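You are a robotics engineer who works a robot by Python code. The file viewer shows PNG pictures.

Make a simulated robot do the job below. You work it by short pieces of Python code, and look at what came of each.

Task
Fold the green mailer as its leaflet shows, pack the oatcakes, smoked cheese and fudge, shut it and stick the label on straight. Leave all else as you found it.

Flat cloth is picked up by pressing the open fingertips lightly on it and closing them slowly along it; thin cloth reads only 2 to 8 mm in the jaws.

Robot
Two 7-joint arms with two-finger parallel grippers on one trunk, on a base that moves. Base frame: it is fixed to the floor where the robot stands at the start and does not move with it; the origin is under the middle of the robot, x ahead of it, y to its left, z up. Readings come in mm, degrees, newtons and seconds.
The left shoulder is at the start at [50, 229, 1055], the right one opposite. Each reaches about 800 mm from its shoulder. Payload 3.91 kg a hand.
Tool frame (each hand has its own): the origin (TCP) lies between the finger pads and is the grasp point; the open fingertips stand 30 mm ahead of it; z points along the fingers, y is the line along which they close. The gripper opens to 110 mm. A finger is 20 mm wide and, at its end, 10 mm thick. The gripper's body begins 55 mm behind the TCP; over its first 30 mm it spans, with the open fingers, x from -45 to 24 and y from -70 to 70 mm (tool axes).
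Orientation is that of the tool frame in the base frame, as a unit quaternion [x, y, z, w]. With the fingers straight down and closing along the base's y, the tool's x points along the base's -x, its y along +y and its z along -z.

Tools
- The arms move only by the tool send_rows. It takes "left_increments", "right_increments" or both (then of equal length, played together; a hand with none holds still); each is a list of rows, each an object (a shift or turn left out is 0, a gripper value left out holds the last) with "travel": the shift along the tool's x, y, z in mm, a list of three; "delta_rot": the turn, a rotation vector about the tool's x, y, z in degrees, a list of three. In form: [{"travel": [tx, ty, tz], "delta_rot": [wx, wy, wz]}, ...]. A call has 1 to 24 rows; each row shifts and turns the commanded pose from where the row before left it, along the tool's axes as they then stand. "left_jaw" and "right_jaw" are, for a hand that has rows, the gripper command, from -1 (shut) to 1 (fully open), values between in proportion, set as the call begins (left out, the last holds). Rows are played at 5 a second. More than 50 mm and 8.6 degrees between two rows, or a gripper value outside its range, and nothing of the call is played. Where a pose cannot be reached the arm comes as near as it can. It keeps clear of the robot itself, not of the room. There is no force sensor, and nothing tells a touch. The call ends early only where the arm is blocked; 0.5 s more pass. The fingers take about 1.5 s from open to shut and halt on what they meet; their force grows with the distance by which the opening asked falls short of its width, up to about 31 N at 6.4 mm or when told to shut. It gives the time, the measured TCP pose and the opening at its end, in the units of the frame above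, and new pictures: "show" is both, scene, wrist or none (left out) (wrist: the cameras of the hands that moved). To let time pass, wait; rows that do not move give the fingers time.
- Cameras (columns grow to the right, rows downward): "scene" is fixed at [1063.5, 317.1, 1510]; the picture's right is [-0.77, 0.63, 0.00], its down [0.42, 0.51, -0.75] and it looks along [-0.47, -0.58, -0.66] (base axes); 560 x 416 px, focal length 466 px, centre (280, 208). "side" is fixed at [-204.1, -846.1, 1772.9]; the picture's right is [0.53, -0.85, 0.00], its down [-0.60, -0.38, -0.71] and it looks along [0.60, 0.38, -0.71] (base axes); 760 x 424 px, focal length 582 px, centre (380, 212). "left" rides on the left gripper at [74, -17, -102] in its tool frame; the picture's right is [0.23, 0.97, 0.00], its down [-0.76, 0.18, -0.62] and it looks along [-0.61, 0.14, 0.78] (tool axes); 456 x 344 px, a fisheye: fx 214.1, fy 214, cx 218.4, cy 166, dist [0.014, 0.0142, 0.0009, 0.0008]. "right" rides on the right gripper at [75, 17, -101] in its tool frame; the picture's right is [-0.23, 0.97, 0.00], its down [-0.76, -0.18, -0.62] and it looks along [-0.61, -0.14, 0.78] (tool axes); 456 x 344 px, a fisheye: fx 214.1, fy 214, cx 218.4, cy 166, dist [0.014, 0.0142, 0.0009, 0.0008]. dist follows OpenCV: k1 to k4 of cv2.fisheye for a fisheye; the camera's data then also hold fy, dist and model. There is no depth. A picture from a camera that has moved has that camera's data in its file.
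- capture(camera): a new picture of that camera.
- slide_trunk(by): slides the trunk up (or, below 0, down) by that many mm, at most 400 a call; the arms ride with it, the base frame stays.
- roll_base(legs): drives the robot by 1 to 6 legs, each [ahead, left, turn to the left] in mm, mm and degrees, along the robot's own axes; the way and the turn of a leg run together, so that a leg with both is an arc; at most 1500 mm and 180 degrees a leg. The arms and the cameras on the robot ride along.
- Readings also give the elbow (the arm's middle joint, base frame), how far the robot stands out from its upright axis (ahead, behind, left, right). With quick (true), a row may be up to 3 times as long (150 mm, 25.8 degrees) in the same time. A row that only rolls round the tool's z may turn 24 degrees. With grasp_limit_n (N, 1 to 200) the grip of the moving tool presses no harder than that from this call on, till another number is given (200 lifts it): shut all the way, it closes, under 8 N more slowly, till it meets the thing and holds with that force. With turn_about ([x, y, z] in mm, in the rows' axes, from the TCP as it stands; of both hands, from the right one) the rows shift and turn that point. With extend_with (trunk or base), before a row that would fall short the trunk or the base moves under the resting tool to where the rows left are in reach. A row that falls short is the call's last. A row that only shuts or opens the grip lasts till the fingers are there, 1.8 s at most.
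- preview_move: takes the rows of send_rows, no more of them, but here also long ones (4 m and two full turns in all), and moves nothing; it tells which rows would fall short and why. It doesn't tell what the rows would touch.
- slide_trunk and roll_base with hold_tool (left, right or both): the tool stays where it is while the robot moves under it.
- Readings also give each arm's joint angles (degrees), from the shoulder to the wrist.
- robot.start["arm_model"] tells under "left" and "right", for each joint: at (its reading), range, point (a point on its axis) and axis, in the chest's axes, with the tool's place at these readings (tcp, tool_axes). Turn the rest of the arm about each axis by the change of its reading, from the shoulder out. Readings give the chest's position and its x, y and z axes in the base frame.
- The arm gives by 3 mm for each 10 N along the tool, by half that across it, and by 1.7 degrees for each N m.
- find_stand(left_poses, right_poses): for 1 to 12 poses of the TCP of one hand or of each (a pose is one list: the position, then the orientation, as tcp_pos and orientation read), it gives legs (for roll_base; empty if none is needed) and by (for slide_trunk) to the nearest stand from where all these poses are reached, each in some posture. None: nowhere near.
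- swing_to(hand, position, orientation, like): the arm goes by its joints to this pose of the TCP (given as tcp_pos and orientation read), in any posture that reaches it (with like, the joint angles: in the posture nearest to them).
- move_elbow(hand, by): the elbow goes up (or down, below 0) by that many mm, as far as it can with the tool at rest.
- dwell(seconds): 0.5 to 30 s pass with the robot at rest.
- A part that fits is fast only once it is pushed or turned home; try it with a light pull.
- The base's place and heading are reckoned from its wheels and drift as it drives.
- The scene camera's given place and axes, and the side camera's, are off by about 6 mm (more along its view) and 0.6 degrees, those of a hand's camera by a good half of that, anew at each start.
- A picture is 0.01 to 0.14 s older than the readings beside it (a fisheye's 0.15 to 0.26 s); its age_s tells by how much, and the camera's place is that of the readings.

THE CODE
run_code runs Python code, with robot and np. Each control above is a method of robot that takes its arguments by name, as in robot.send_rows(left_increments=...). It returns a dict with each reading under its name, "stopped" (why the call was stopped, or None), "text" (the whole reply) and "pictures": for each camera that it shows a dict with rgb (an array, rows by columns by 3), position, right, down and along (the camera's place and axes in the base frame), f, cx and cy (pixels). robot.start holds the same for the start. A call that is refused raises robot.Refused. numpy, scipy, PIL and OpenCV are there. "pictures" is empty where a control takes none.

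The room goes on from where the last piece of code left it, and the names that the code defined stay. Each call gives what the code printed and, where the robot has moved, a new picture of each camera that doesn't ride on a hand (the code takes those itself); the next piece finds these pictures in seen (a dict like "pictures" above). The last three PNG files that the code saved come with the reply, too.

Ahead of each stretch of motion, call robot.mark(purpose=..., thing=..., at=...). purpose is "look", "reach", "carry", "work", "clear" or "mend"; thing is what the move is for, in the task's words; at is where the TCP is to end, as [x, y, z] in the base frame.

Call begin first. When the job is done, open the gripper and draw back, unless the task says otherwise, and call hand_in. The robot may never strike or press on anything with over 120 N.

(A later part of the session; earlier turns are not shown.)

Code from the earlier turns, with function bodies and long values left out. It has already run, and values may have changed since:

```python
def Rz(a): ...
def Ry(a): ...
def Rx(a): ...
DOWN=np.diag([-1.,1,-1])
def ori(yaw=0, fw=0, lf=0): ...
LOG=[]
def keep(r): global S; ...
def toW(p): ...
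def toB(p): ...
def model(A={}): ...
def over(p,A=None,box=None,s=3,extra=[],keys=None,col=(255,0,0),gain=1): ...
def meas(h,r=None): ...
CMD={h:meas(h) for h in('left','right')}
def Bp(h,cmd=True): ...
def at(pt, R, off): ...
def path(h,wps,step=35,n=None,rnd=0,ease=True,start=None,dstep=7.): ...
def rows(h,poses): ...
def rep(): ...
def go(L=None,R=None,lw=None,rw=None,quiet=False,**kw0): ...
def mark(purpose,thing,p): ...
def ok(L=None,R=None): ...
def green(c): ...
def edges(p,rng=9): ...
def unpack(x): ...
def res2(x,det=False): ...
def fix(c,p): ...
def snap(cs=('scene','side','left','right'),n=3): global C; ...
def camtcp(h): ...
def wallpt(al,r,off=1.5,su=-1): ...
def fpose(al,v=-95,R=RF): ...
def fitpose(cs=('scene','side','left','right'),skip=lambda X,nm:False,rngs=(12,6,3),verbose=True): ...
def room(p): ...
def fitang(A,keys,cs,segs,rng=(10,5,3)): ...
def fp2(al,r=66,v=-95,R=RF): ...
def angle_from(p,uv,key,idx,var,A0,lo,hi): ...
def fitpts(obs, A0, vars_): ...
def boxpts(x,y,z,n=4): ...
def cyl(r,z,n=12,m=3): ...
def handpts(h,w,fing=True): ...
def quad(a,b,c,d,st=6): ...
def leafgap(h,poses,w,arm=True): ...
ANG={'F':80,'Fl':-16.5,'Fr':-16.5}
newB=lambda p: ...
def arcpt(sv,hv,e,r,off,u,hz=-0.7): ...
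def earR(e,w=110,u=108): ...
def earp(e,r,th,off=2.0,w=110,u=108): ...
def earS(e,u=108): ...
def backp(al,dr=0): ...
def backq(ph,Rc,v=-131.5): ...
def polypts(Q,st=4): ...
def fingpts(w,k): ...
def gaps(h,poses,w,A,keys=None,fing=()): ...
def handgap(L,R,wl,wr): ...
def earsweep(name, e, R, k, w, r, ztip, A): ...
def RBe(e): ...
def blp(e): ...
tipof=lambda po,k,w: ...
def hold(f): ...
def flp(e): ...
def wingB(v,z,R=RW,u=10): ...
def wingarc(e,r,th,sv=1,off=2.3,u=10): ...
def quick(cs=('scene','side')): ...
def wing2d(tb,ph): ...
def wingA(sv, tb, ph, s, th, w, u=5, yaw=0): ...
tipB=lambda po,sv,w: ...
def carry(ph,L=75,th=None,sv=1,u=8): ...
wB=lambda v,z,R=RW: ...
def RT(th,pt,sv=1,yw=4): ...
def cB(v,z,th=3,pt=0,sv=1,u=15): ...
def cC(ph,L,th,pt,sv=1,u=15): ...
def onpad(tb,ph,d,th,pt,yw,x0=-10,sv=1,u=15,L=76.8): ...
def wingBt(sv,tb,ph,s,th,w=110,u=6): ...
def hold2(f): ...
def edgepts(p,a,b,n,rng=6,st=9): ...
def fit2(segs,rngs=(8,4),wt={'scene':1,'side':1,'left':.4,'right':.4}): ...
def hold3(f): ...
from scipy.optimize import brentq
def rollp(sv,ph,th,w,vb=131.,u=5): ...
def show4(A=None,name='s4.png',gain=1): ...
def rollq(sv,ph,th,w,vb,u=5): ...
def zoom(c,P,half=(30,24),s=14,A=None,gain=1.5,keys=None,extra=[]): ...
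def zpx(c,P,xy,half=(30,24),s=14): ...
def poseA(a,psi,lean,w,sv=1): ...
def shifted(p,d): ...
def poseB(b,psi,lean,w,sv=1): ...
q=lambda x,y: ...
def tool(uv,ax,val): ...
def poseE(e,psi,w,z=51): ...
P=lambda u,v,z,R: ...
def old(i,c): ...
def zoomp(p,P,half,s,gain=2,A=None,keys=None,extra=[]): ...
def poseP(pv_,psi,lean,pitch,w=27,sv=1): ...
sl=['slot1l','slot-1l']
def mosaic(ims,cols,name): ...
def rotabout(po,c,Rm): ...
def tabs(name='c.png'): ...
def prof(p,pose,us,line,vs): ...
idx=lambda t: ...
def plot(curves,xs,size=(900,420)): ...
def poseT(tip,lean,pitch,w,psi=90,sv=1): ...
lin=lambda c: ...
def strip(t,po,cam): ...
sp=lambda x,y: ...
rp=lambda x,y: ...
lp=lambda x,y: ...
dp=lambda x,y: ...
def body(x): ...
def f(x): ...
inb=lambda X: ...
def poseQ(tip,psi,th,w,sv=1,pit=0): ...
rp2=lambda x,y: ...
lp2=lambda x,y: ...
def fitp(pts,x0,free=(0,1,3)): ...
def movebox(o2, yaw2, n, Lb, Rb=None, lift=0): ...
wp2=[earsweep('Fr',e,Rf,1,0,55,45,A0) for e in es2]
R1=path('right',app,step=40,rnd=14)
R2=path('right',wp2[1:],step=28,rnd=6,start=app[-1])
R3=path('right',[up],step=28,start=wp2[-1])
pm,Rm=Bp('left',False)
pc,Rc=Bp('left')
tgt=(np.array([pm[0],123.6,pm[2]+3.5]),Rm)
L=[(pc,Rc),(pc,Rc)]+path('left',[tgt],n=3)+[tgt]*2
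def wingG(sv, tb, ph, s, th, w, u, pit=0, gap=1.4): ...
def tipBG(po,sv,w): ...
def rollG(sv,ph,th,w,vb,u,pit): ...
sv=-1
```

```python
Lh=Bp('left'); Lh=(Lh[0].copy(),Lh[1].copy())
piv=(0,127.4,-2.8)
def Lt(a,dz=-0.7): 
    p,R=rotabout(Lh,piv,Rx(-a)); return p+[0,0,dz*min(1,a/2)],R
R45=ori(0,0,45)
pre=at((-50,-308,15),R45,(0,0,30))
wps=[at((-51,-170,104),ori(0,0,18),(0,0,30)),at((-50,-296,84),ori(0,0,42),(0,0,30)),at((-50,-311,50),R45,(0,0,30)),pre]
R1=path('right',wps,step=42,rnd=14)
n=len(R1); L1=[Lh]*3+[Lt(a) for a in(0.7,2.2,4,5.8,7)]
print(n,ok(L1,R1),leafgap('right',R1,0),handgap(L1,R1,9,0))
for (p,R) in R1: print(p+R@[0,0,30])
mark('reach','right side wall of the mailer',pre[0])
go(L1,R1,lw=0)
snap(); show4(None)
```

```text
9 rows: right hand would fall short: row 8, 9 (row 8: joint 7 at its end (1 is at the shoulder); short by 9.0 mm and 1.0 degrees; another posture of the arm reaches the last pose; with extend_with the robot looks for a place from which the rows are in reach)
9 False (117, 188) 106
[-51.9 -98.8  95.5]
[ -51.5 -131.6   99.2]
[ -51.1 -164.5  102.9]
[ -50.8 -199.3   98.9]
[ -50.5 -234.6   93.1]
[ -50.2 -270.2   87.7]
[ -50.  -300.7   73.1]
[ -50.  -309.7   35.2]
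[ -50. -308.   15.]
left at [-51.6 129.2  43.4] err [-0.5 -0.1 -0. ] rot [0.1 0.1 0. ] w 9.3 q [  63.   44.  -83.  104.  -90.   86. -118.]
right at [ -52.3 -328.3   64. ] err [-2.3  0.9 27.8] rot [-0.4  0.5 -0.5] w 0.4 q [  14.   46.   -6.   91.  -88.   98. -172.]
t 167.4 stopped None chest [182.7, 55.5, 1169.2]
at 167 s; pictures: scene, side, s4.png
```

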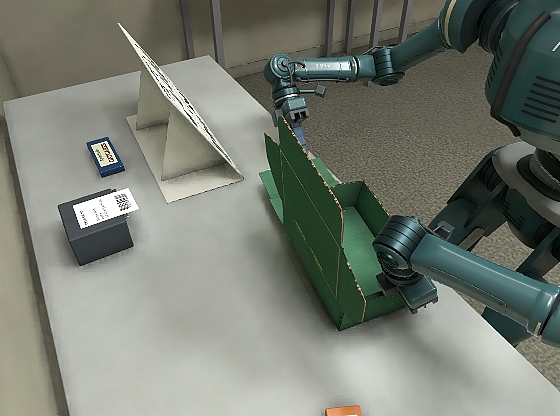

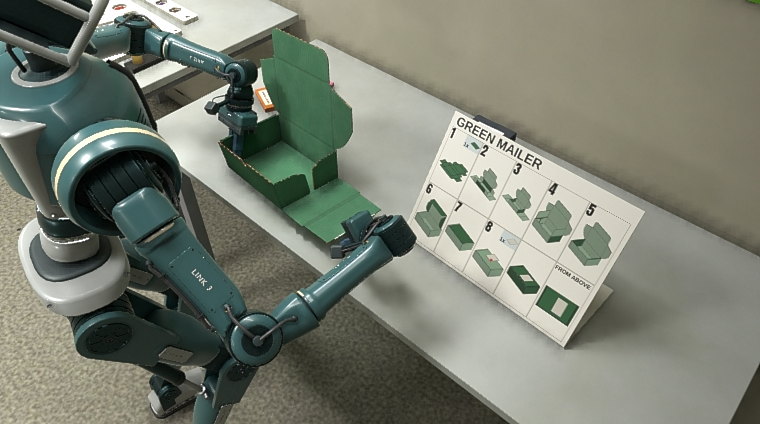

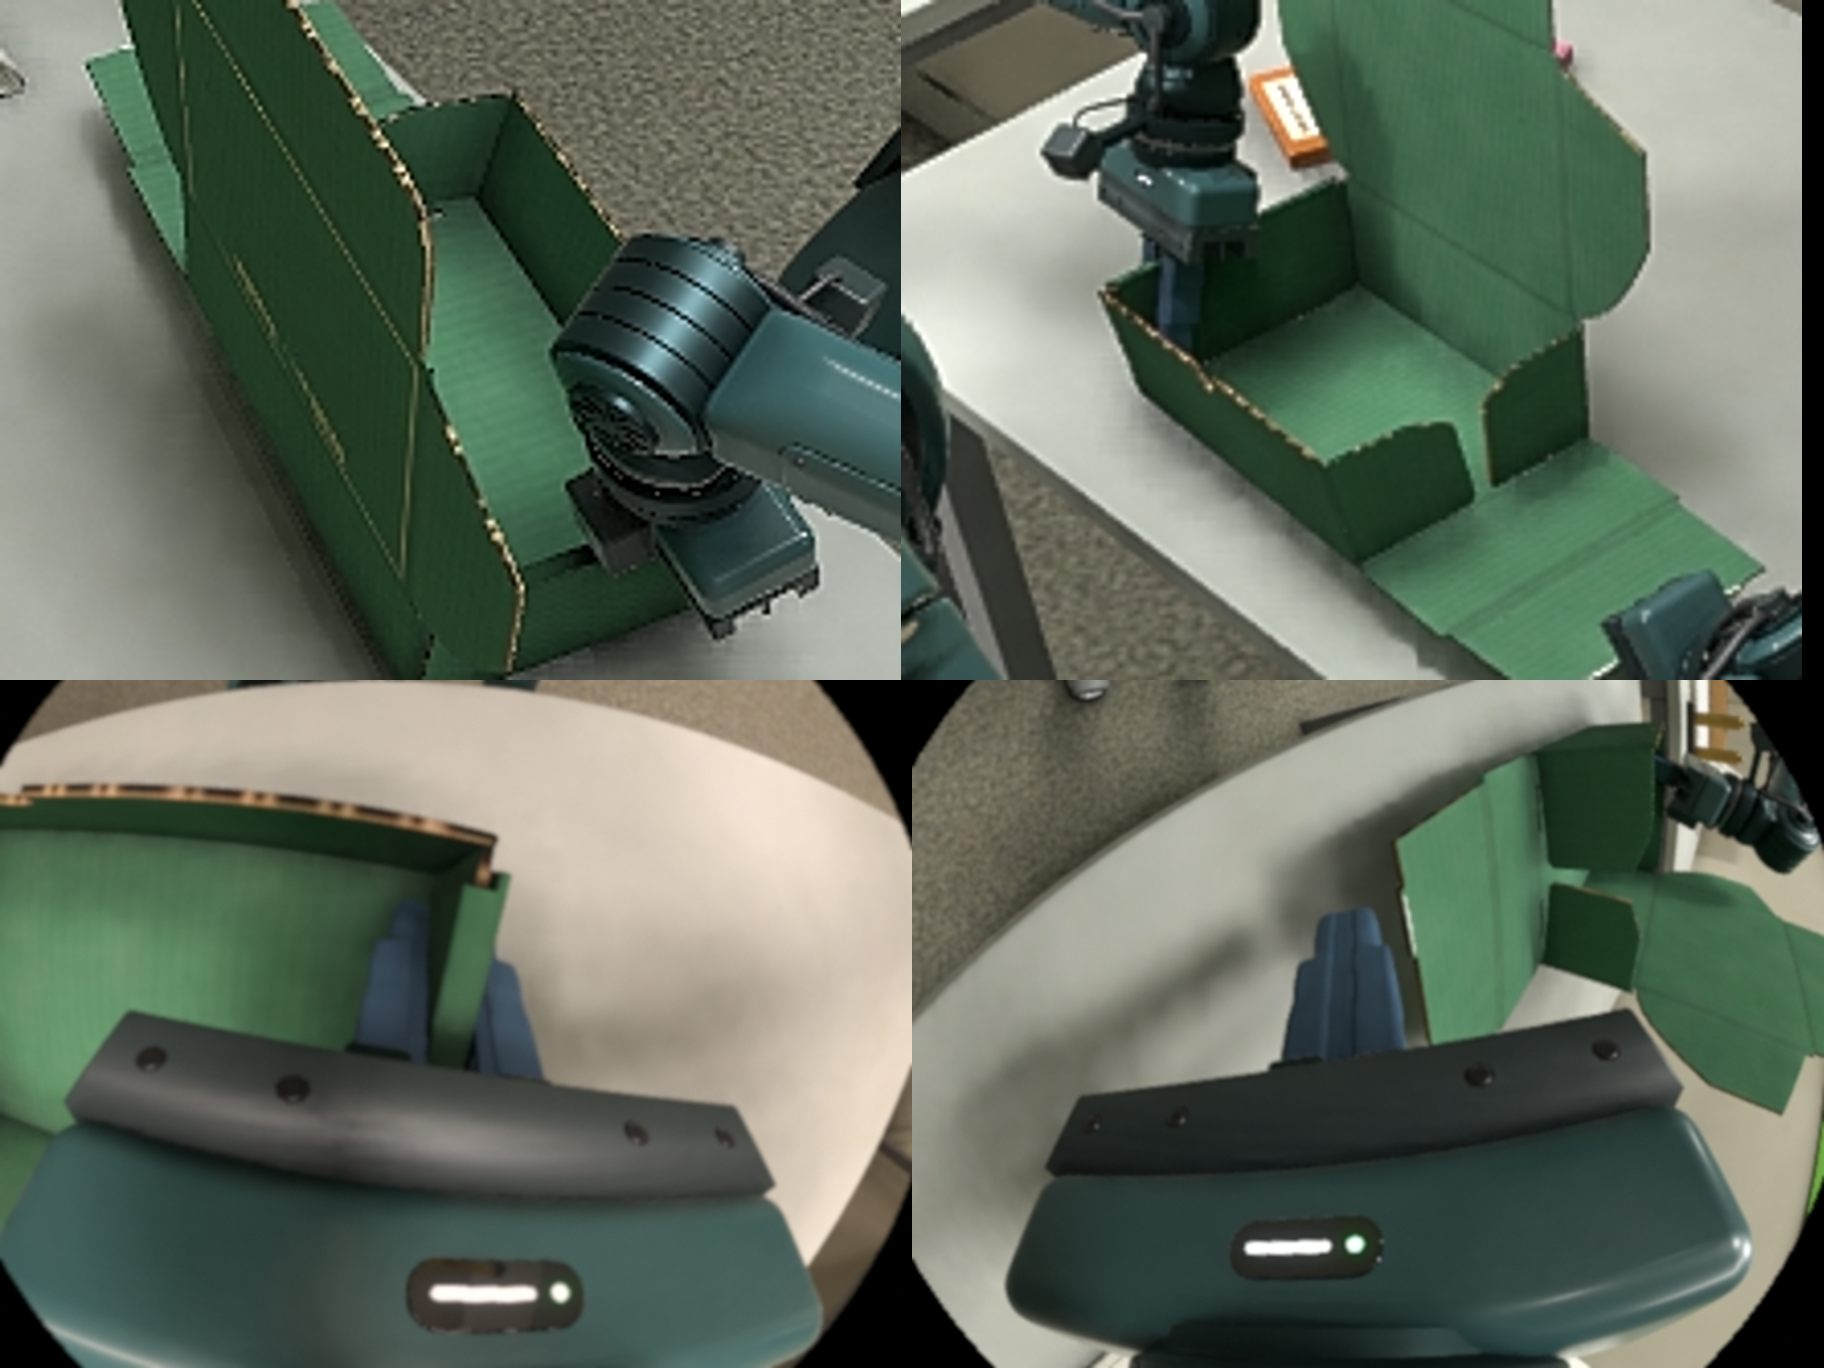

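```python
print(S['text'][:900])
def tiltm(A,a): return [ (Q-piv)@Rx(-a).T+piv for Q in model(A).values()]
ex=[toW(Q) for Q in tiltm({**ANG,'Sr':-2,'Ir':0},6.5)]
mosaic([over(C['right'],None,(150,0,456,230),3,extra=ex),over(C['side'],None,(200,100,420,270),4.1,extra=ex),over(C['scene'],None,(230,110,450,340),3.5,extra=ex)],2,'c.png')
```

```text
time: 167.4
left_tcp_pos: [575.2, 66.3, 845.7]
left_orientation: [0.15, 0.97, -0.037, -0.187]
left_gripper_width: 9.3
left_joint angles: [62.9, 44.0, -82.6, 104.2, -89.8, 86.2, -118.0]
left_elbow: [584.0, 359.7, 1061.9]
right_tcp_pos: [451.5, -374.2, 866.3]
right_orientation: [0.131, 0.916, 0.376, 0.049]
right_gripper_width: 0.4
right_joint angles: [13.9, 45.6, -6.2, 91.3, -88.2, 97.5, -172.2]
right_elbow: [135.6, -408.7, 960.1]
right hand out of reach, approached as far as the arm can: row 8 (row 8: joint 7 at its end (1 is at the shoulder); short by 9.0 mm and 1.0 degrees)
left joints allow a turn about the tool's z of: [50.0, -290.0]
right joints allow a turn about the tool's z of: [340.0, 0.0]
trunk travel left (down, up): [-389.0, 114.0]
robot x, y, heading: [183.0, 55.8, -21.1]
stands out: [482.0, 295.0, 494.0, 513.0]
chest position: [182.7, 55.5, 1169.2]
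chest axes: [[0.9318, -0.3
at 167 s; pictures: c.png
```

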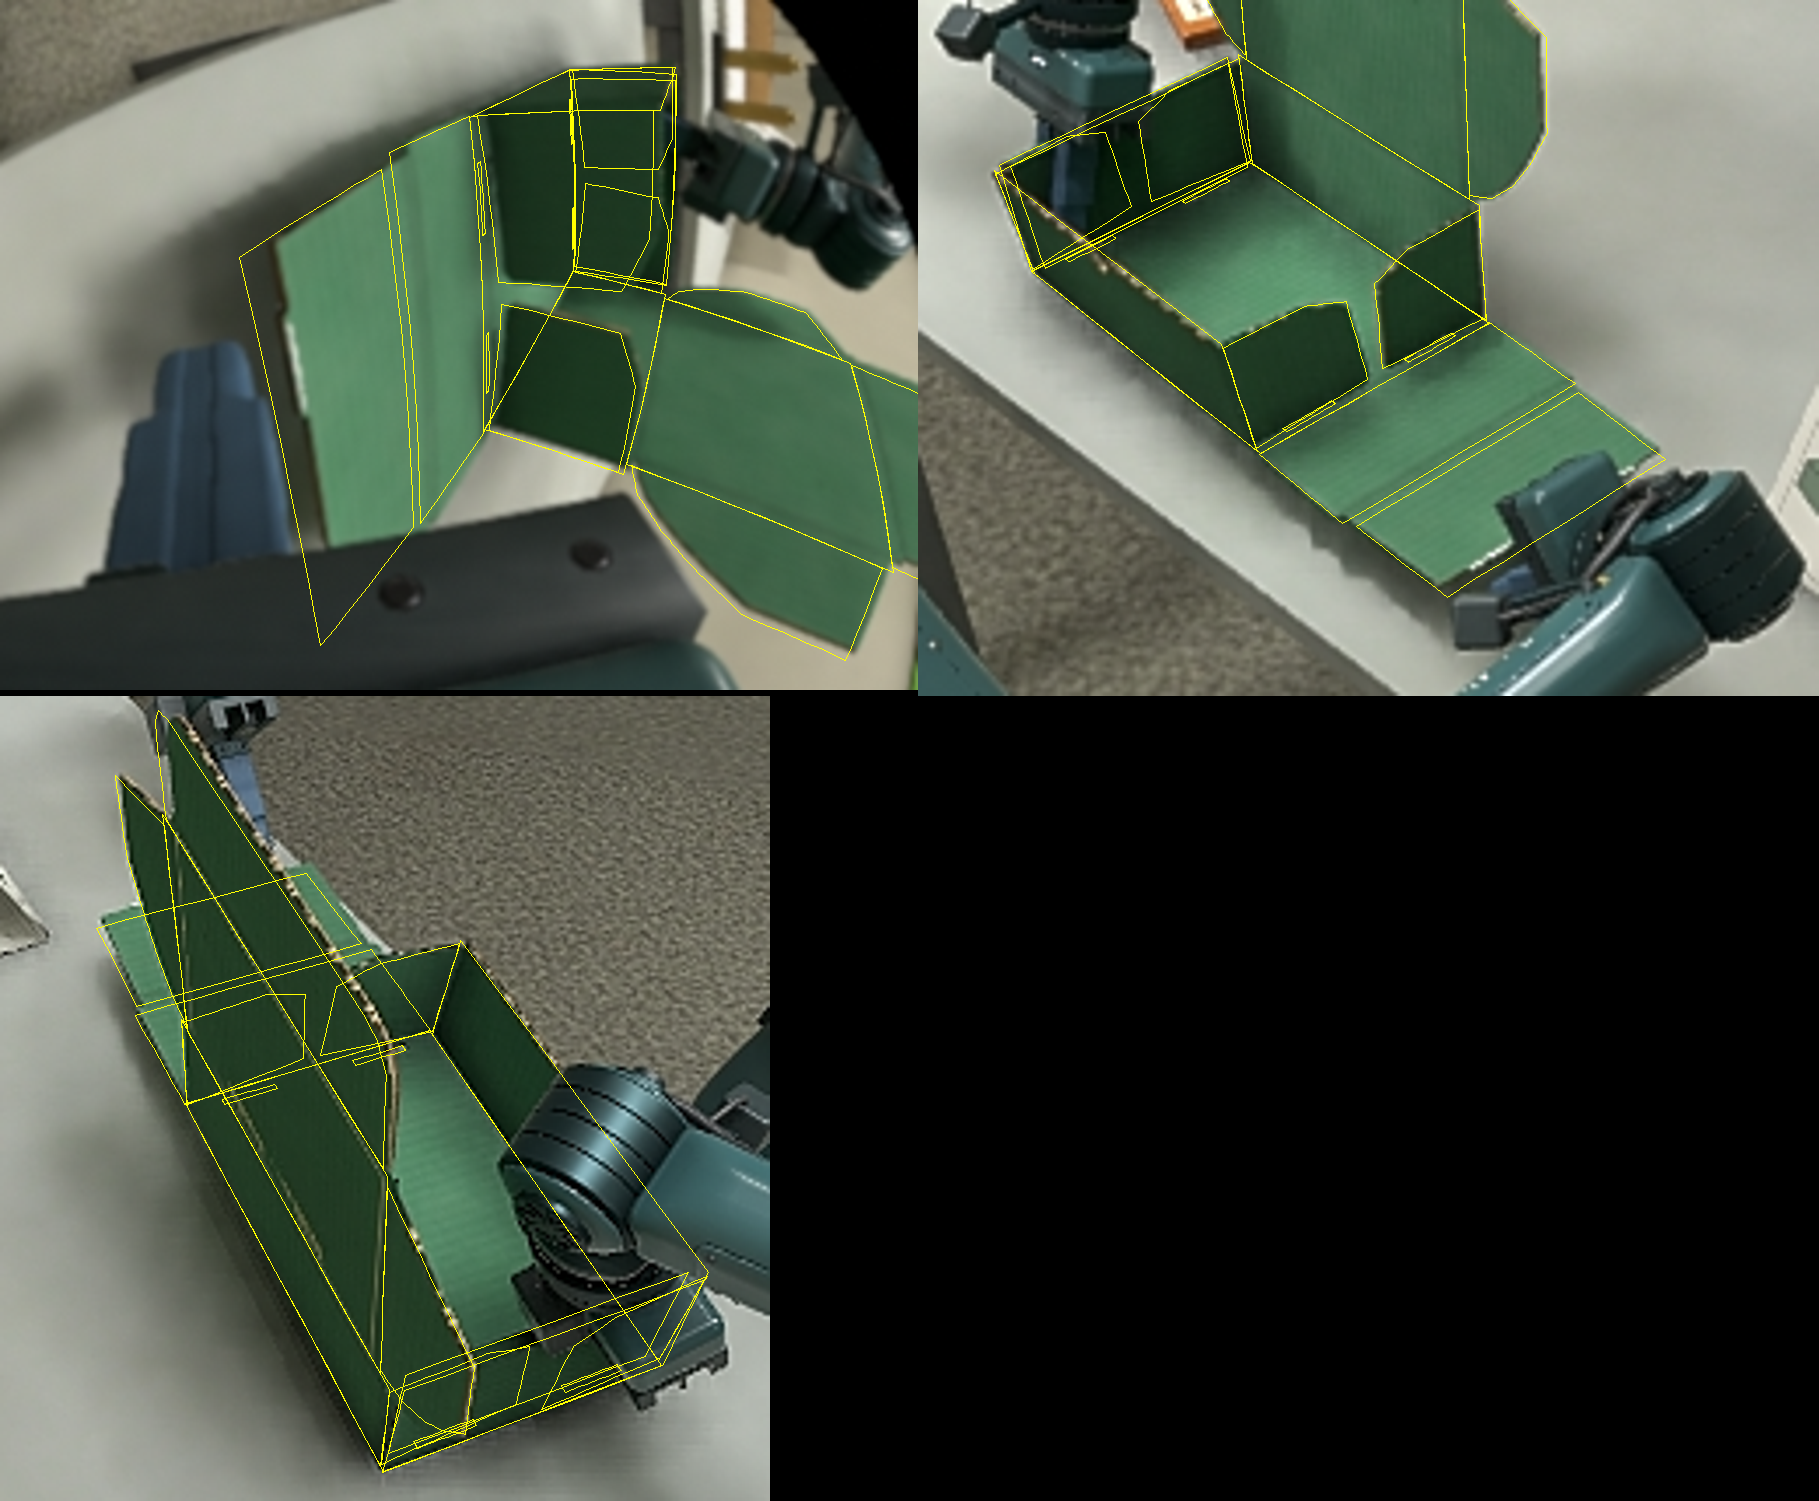

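```python
print(robot.preview_move(right_increments=[{'travel':[0,0,0]}])['text'][:300])
CMD['right']=meas('right')
def roll(po,a): return po[0],po[1]@Rz(a)
R45=ori(0,0,45)
wps=[roll(at((-51,-301,31),R45,(0,0,30)),7),roll(at((-50,-283,29),R45,(0,0,30)),12)]
seq=[(22,0,60,45,0,12),(35,0,58,45,2,9),(48,0,56,45,5,5),(61,0,55,45,8,2),(74,0,55,44,12,0),(85,1,55,43,16,0),(90,10,55,41,19,0),(90,28,55,38,20,0),(90,46,54,35,20,0),(90,60,52,32,20,0)]
R1=wps+[roll(wingG(-1,tb,ph,s,th,0,-50,pit),ro) for tb,ph,s,th,pit,ro in seq]
L1=[Lt(7),Lt(7),Lt(6.3),Lt(4.5),Lt(2.5),Lt(0.8),(Lh[0]+[0,0,-1.0],Lh[1])]
print(ok(L1,R1),leafgap('right',R1,0),handgap(L1,R1,9,0))
for r in rows('right',R1): print(round(np.linalg.norm(r['travel']),1),round(np.linalg.norm(r['delta_rot']),1))
```

```text
every row is in reach
12 rows: every row is in reach
True (125, 170) 131
13.3 6.3
18.1 5.0
15.5 0.0
36.3 3.6
35.7 5.0
31.9 4.2
32.2 4.5
28.3 4.1
22.0 3.6
18.9 3.2
18.1 3.0
17.5 3.0
at 167 s; pictures: scene, side
```

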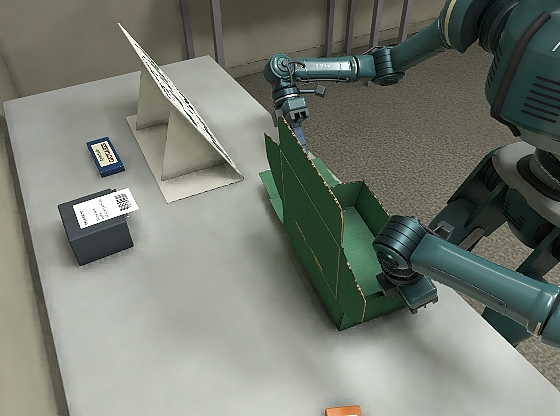

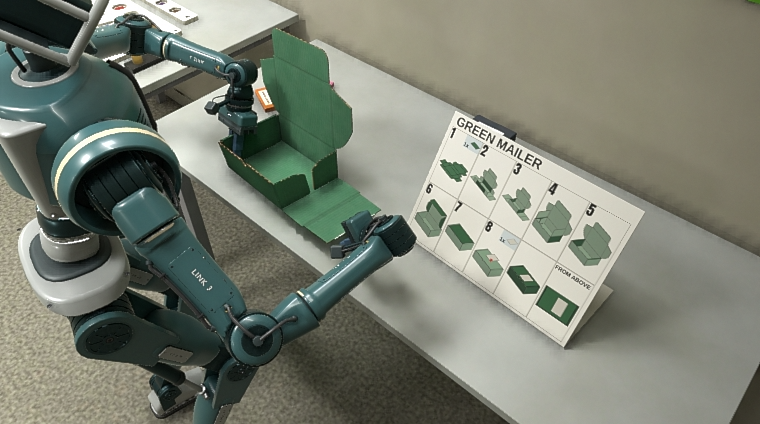

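```python
mark('work','right side wall and inner wall of the mailer',R1[-1][0])
go(L1,R1)
snap(); ANG.update(Sr=90,Ir=60,Br=90,Fr=90); show4(ANG)
```

```text
left at [-51.1 124.2  43.7] err [-0.   0.6  0.7] rot [0.  0.  0.1] w 9.3 q [  65.   40.  -85.  102.  -92.   91. -113.]
right at [-39.6 -94.8 142.3] err [0.1 0.1 4.4] rot [-0.3 -0.1  0.3] w 0.4 q [  52.   30.  -51.   97.  -85.   99. -131.]
t 170.3 stopped None chest [182.7, 55.5, 1168.7]
at 170 s; pictures: scene, side, s4.png
```

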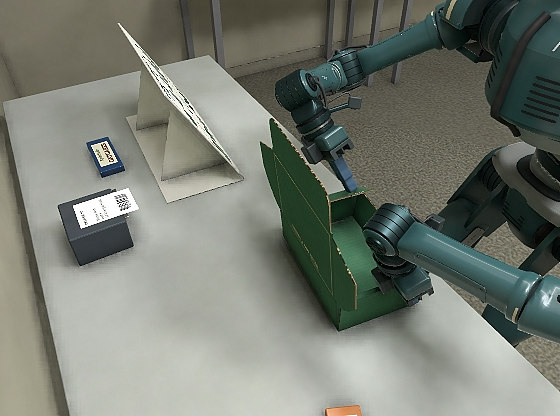

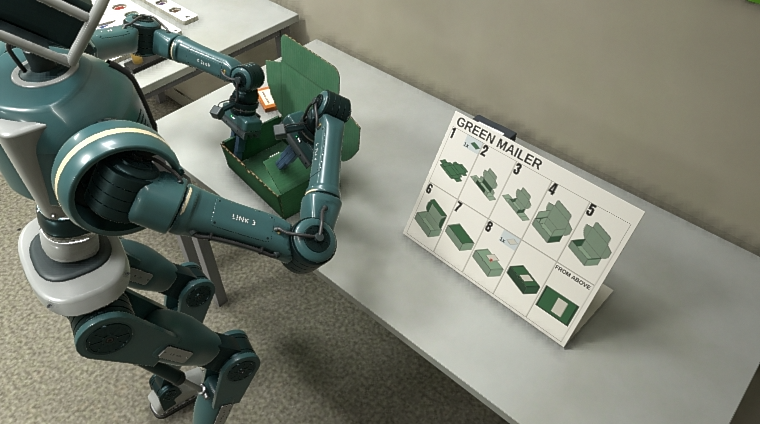

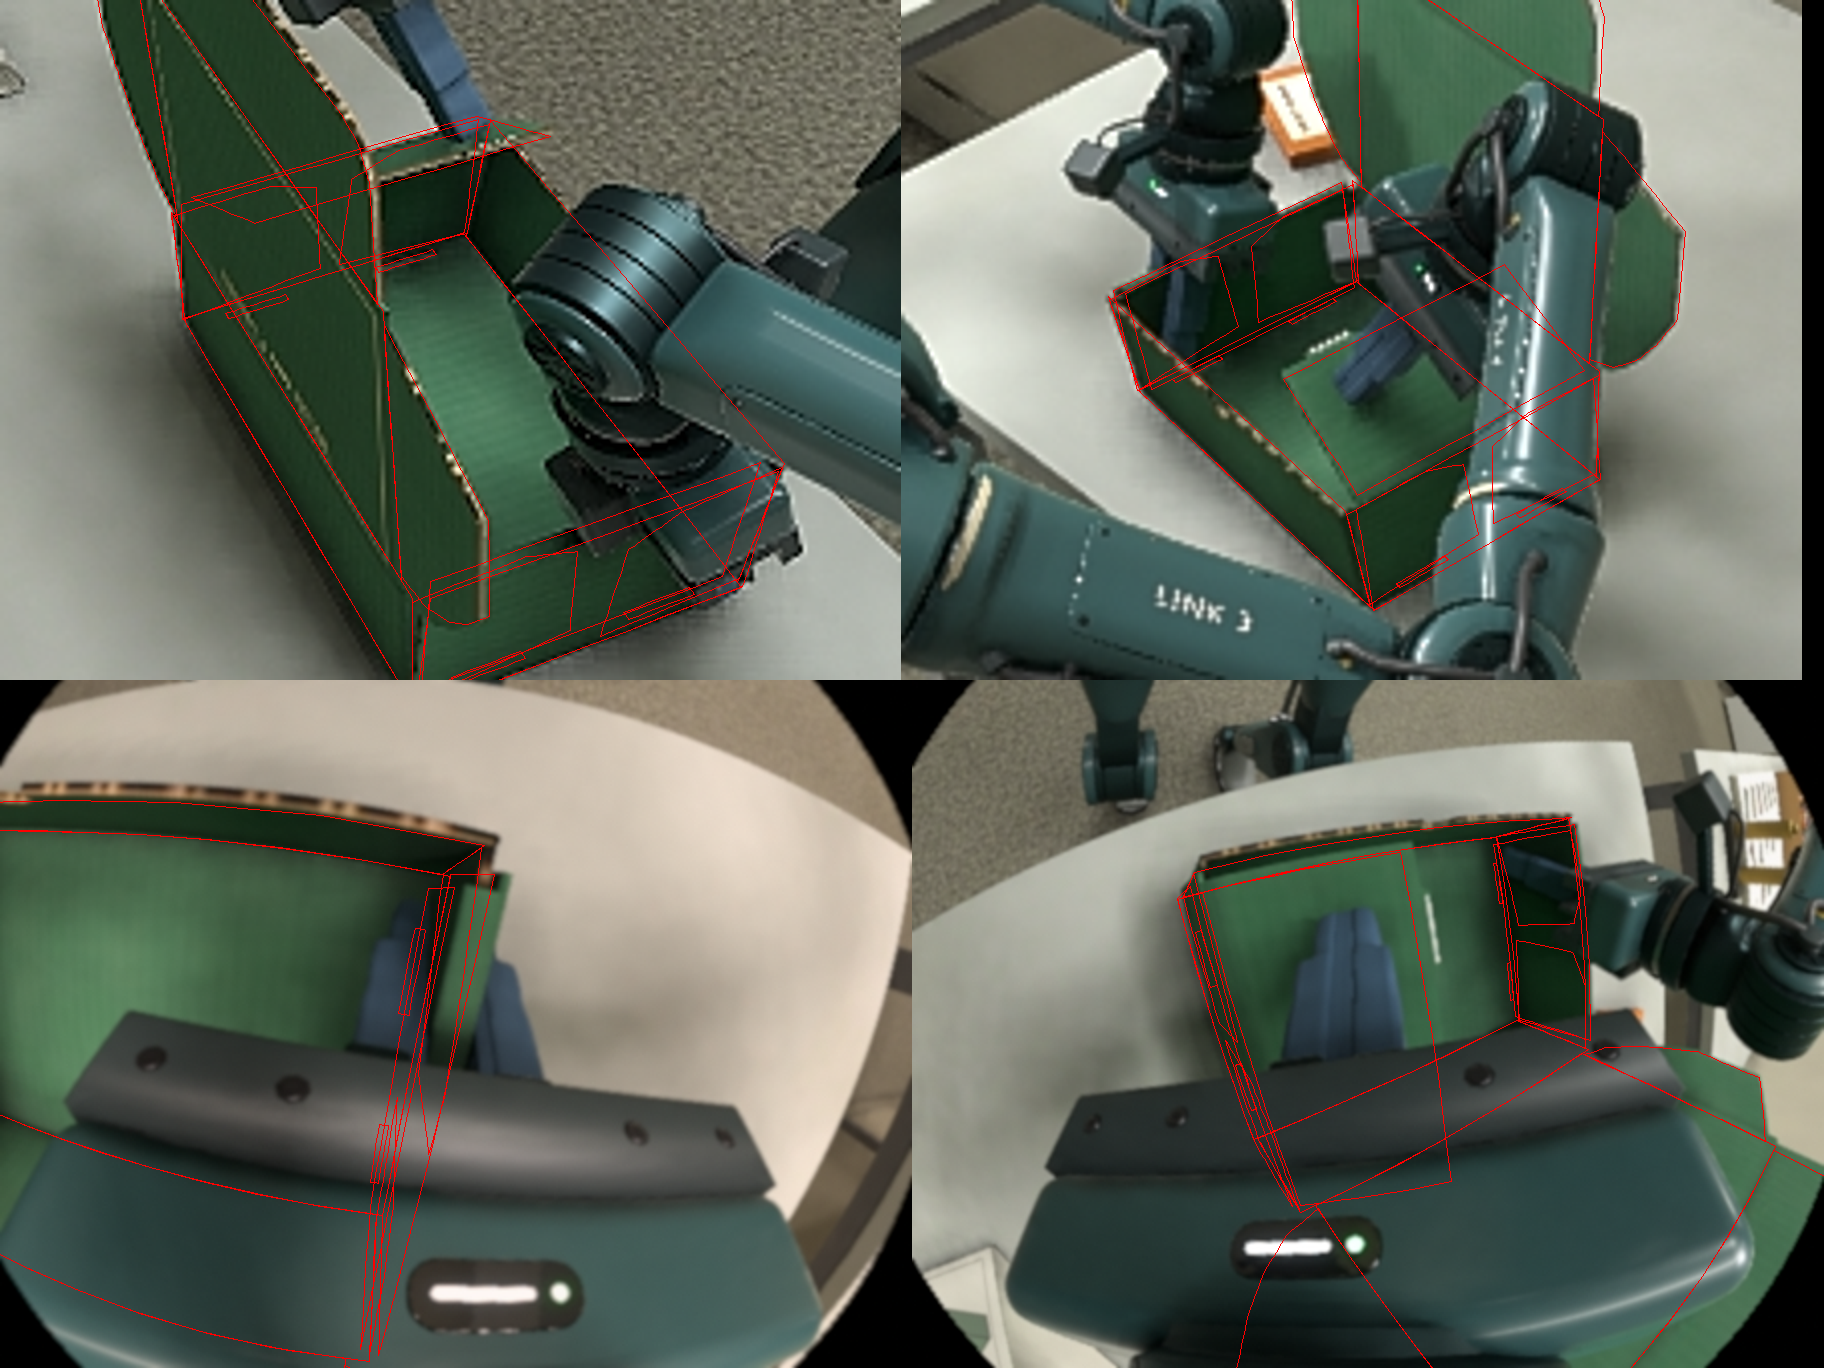

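```python
snap(n=5)
kk=['Sr','Ir','Fr','Br','F','base']
mosaic([over(C['right'],None,(120,60,290,210),5.3,gain=1.8),over(C['right'],ANG,(120,60,290,210),5.3,gain=1.8,keys=kk),zoom('scene',(-45,-110,60),(32,27),14,gain=2.2),zoom('scene',(-45,-110,60),(32,27),14,A=ANG,keys=kk,gain=2.2)],2,'c.png')
mosaic([zoom('side',(-55,-100,70),(40,40),11,gain=2.2),zoom('side',(-55,-100,70),(40,40),11,A=ANG,keys=kk,gain=2.2),over(C['left'],None,(0,30,150,180),5.8,gain=1.8),over(C['left'],ANG,(0,30,150,180),5.8,gain=1.8,keys=kk)],2,'d.png')
```

```text
at 170 s; pictures: c.png, d.png
```

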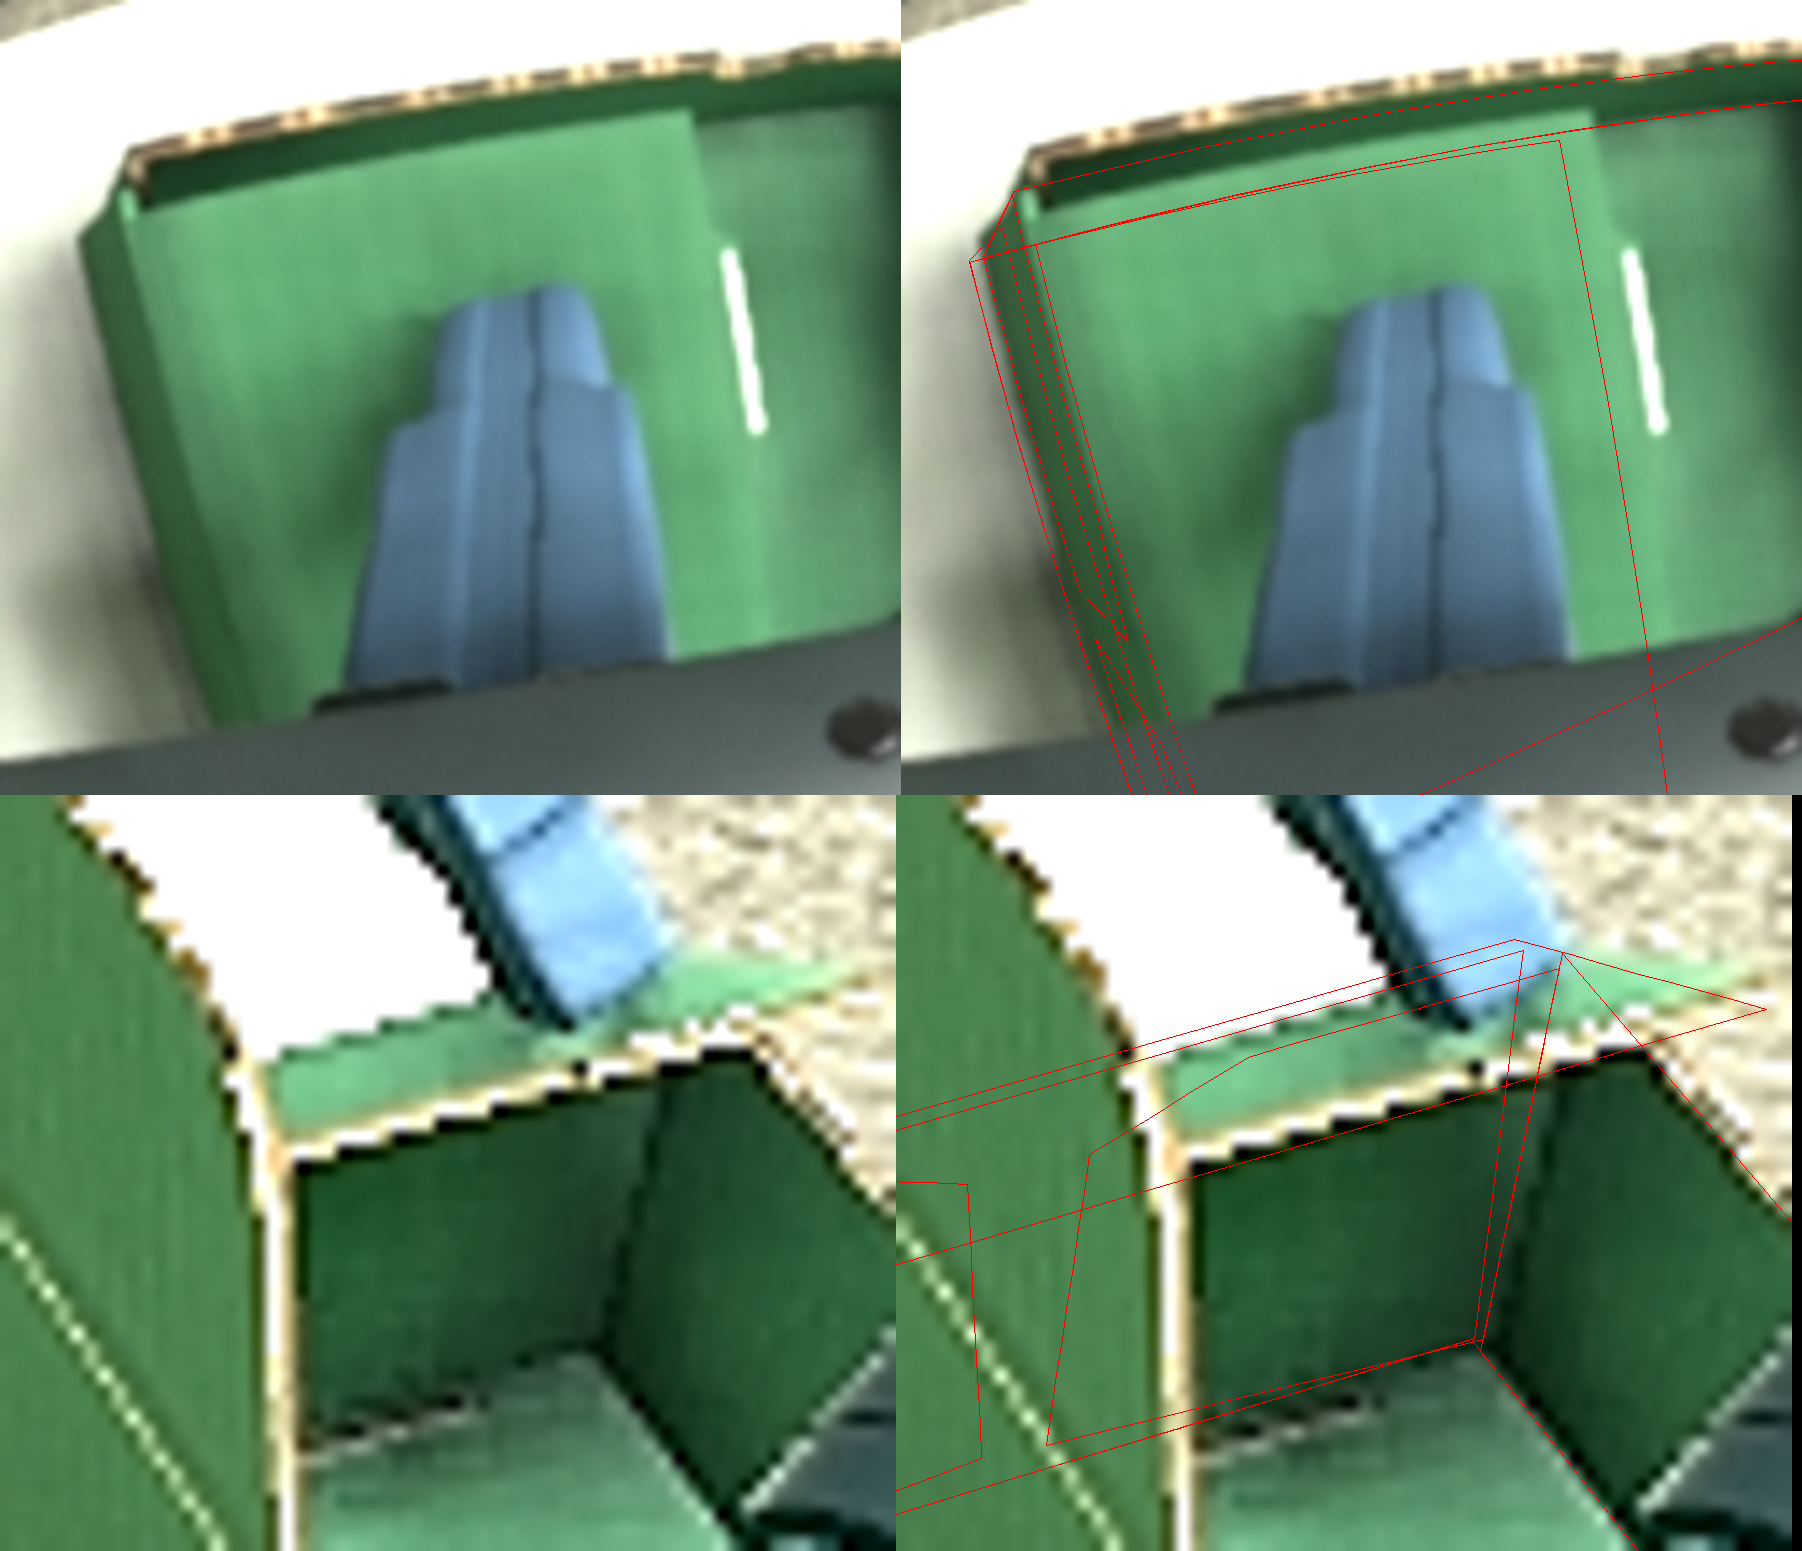

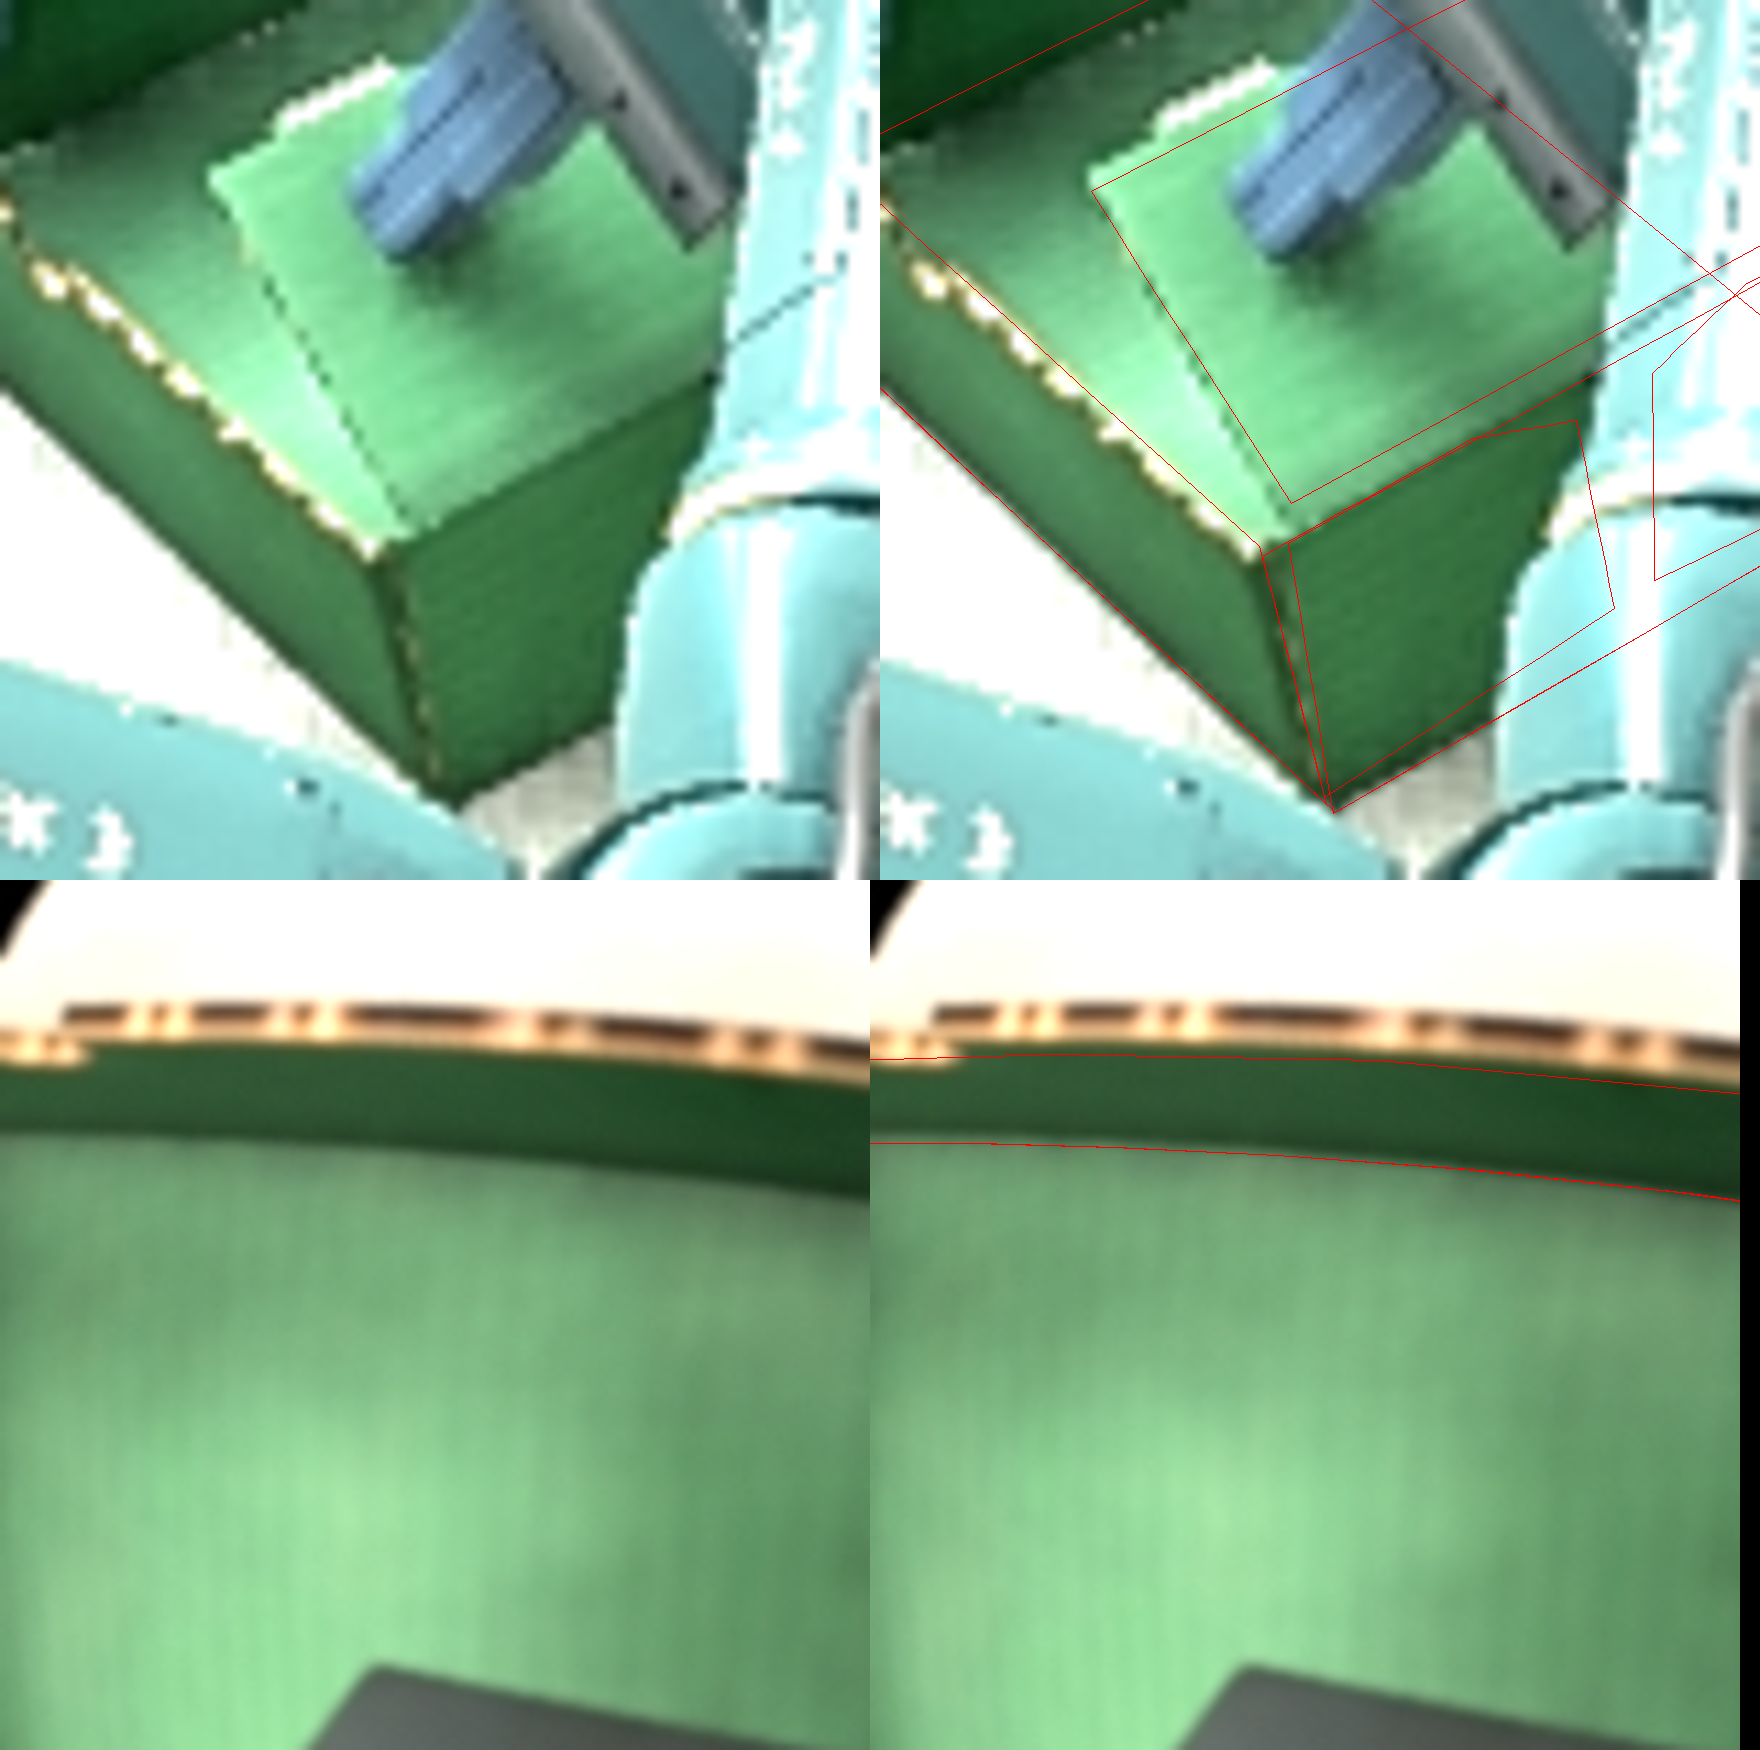

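```python
R1=[wingG(-1,90,ph,s,th,w,-52,20) for ph,s,th,w in[(59,52,30,18),(59,52,28,34),(59,52,27,50),(59,52,26,62),(62,52,26,64),(72,53,25,64),(83,54,24,64),(94,53,23,64)]]
po,s=rollG(-1,104,22,64,127.5,-53,20); R1.append(po); print(s)
for po in R1: print(po[0],tipBG(po,-1,64))
assert ok(None,R1)
mark('work','right inner wall of the mailer',R1[-1][0])
go(None,R1,rw=64)
snap(n=5); ANG.update(Sr=90,Ir=102); show4(ANG)
mosaic([over(C['right'],None,(120,60,290,210),5.3,gain=1.8),over(C['right'],ANG,(120,60,290,210),5.3,gain=1.8,keys=kk),zoom('scene',(-45,-110,60),(32,27),14,gain=2.2),zoom('scene',(-45,-110,60),(32,27),14,A=ANG,keys=kk,gain=2.2)],2,'c.png')
```

```text
53.6
[ -41.7 -111.   129.8] [ -42.6 -122.9   86.4]
[ -41.7 -117.4  127.1] [ -42.6 -130.8   84.2]
[ -41.7 -124.2  124.2] [ -42.6 -138.4   81.5]
[ -41.7 -129.4  122.3] [ -42.6 -144.3   79.9]
[ -41.7 -128.7  119.4] [ -42.6 -143.6   77. ]
[ -41.7 -114.3  116.3] [ -42.6 -129.9   74.1]
[ -41.7 -110.   106.9] [ -42.6 -126.4   65. ]
[ -41.7 -109.7   96.9] [ -42.6 -126.8   55.3]
[ -42.7 -109.7   87.8] [ -43.6 -127.5   46.5]
9 rows: every row is in reach
left at [-52.3 123.1  43.7] err [-1.2 -0.5  0.7] rot [ 0.2  0.  -0.2] w 9.3 q [  65.   39.  -85.  102.  -92.   91. -113.]
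right at [ -42.1 -111.2   91.2] err [ 0.6 -1.5  3.4] rot [ 0.2  0.1 -0.1] w 64.0 q [  51.   30.  -57.   96.  -93.  100. -131.]
t 172.6 stopped None chest [182.7, 55.5, 1168.8]
at 173 s; pictures: scene, side, s4.png, c.png
```

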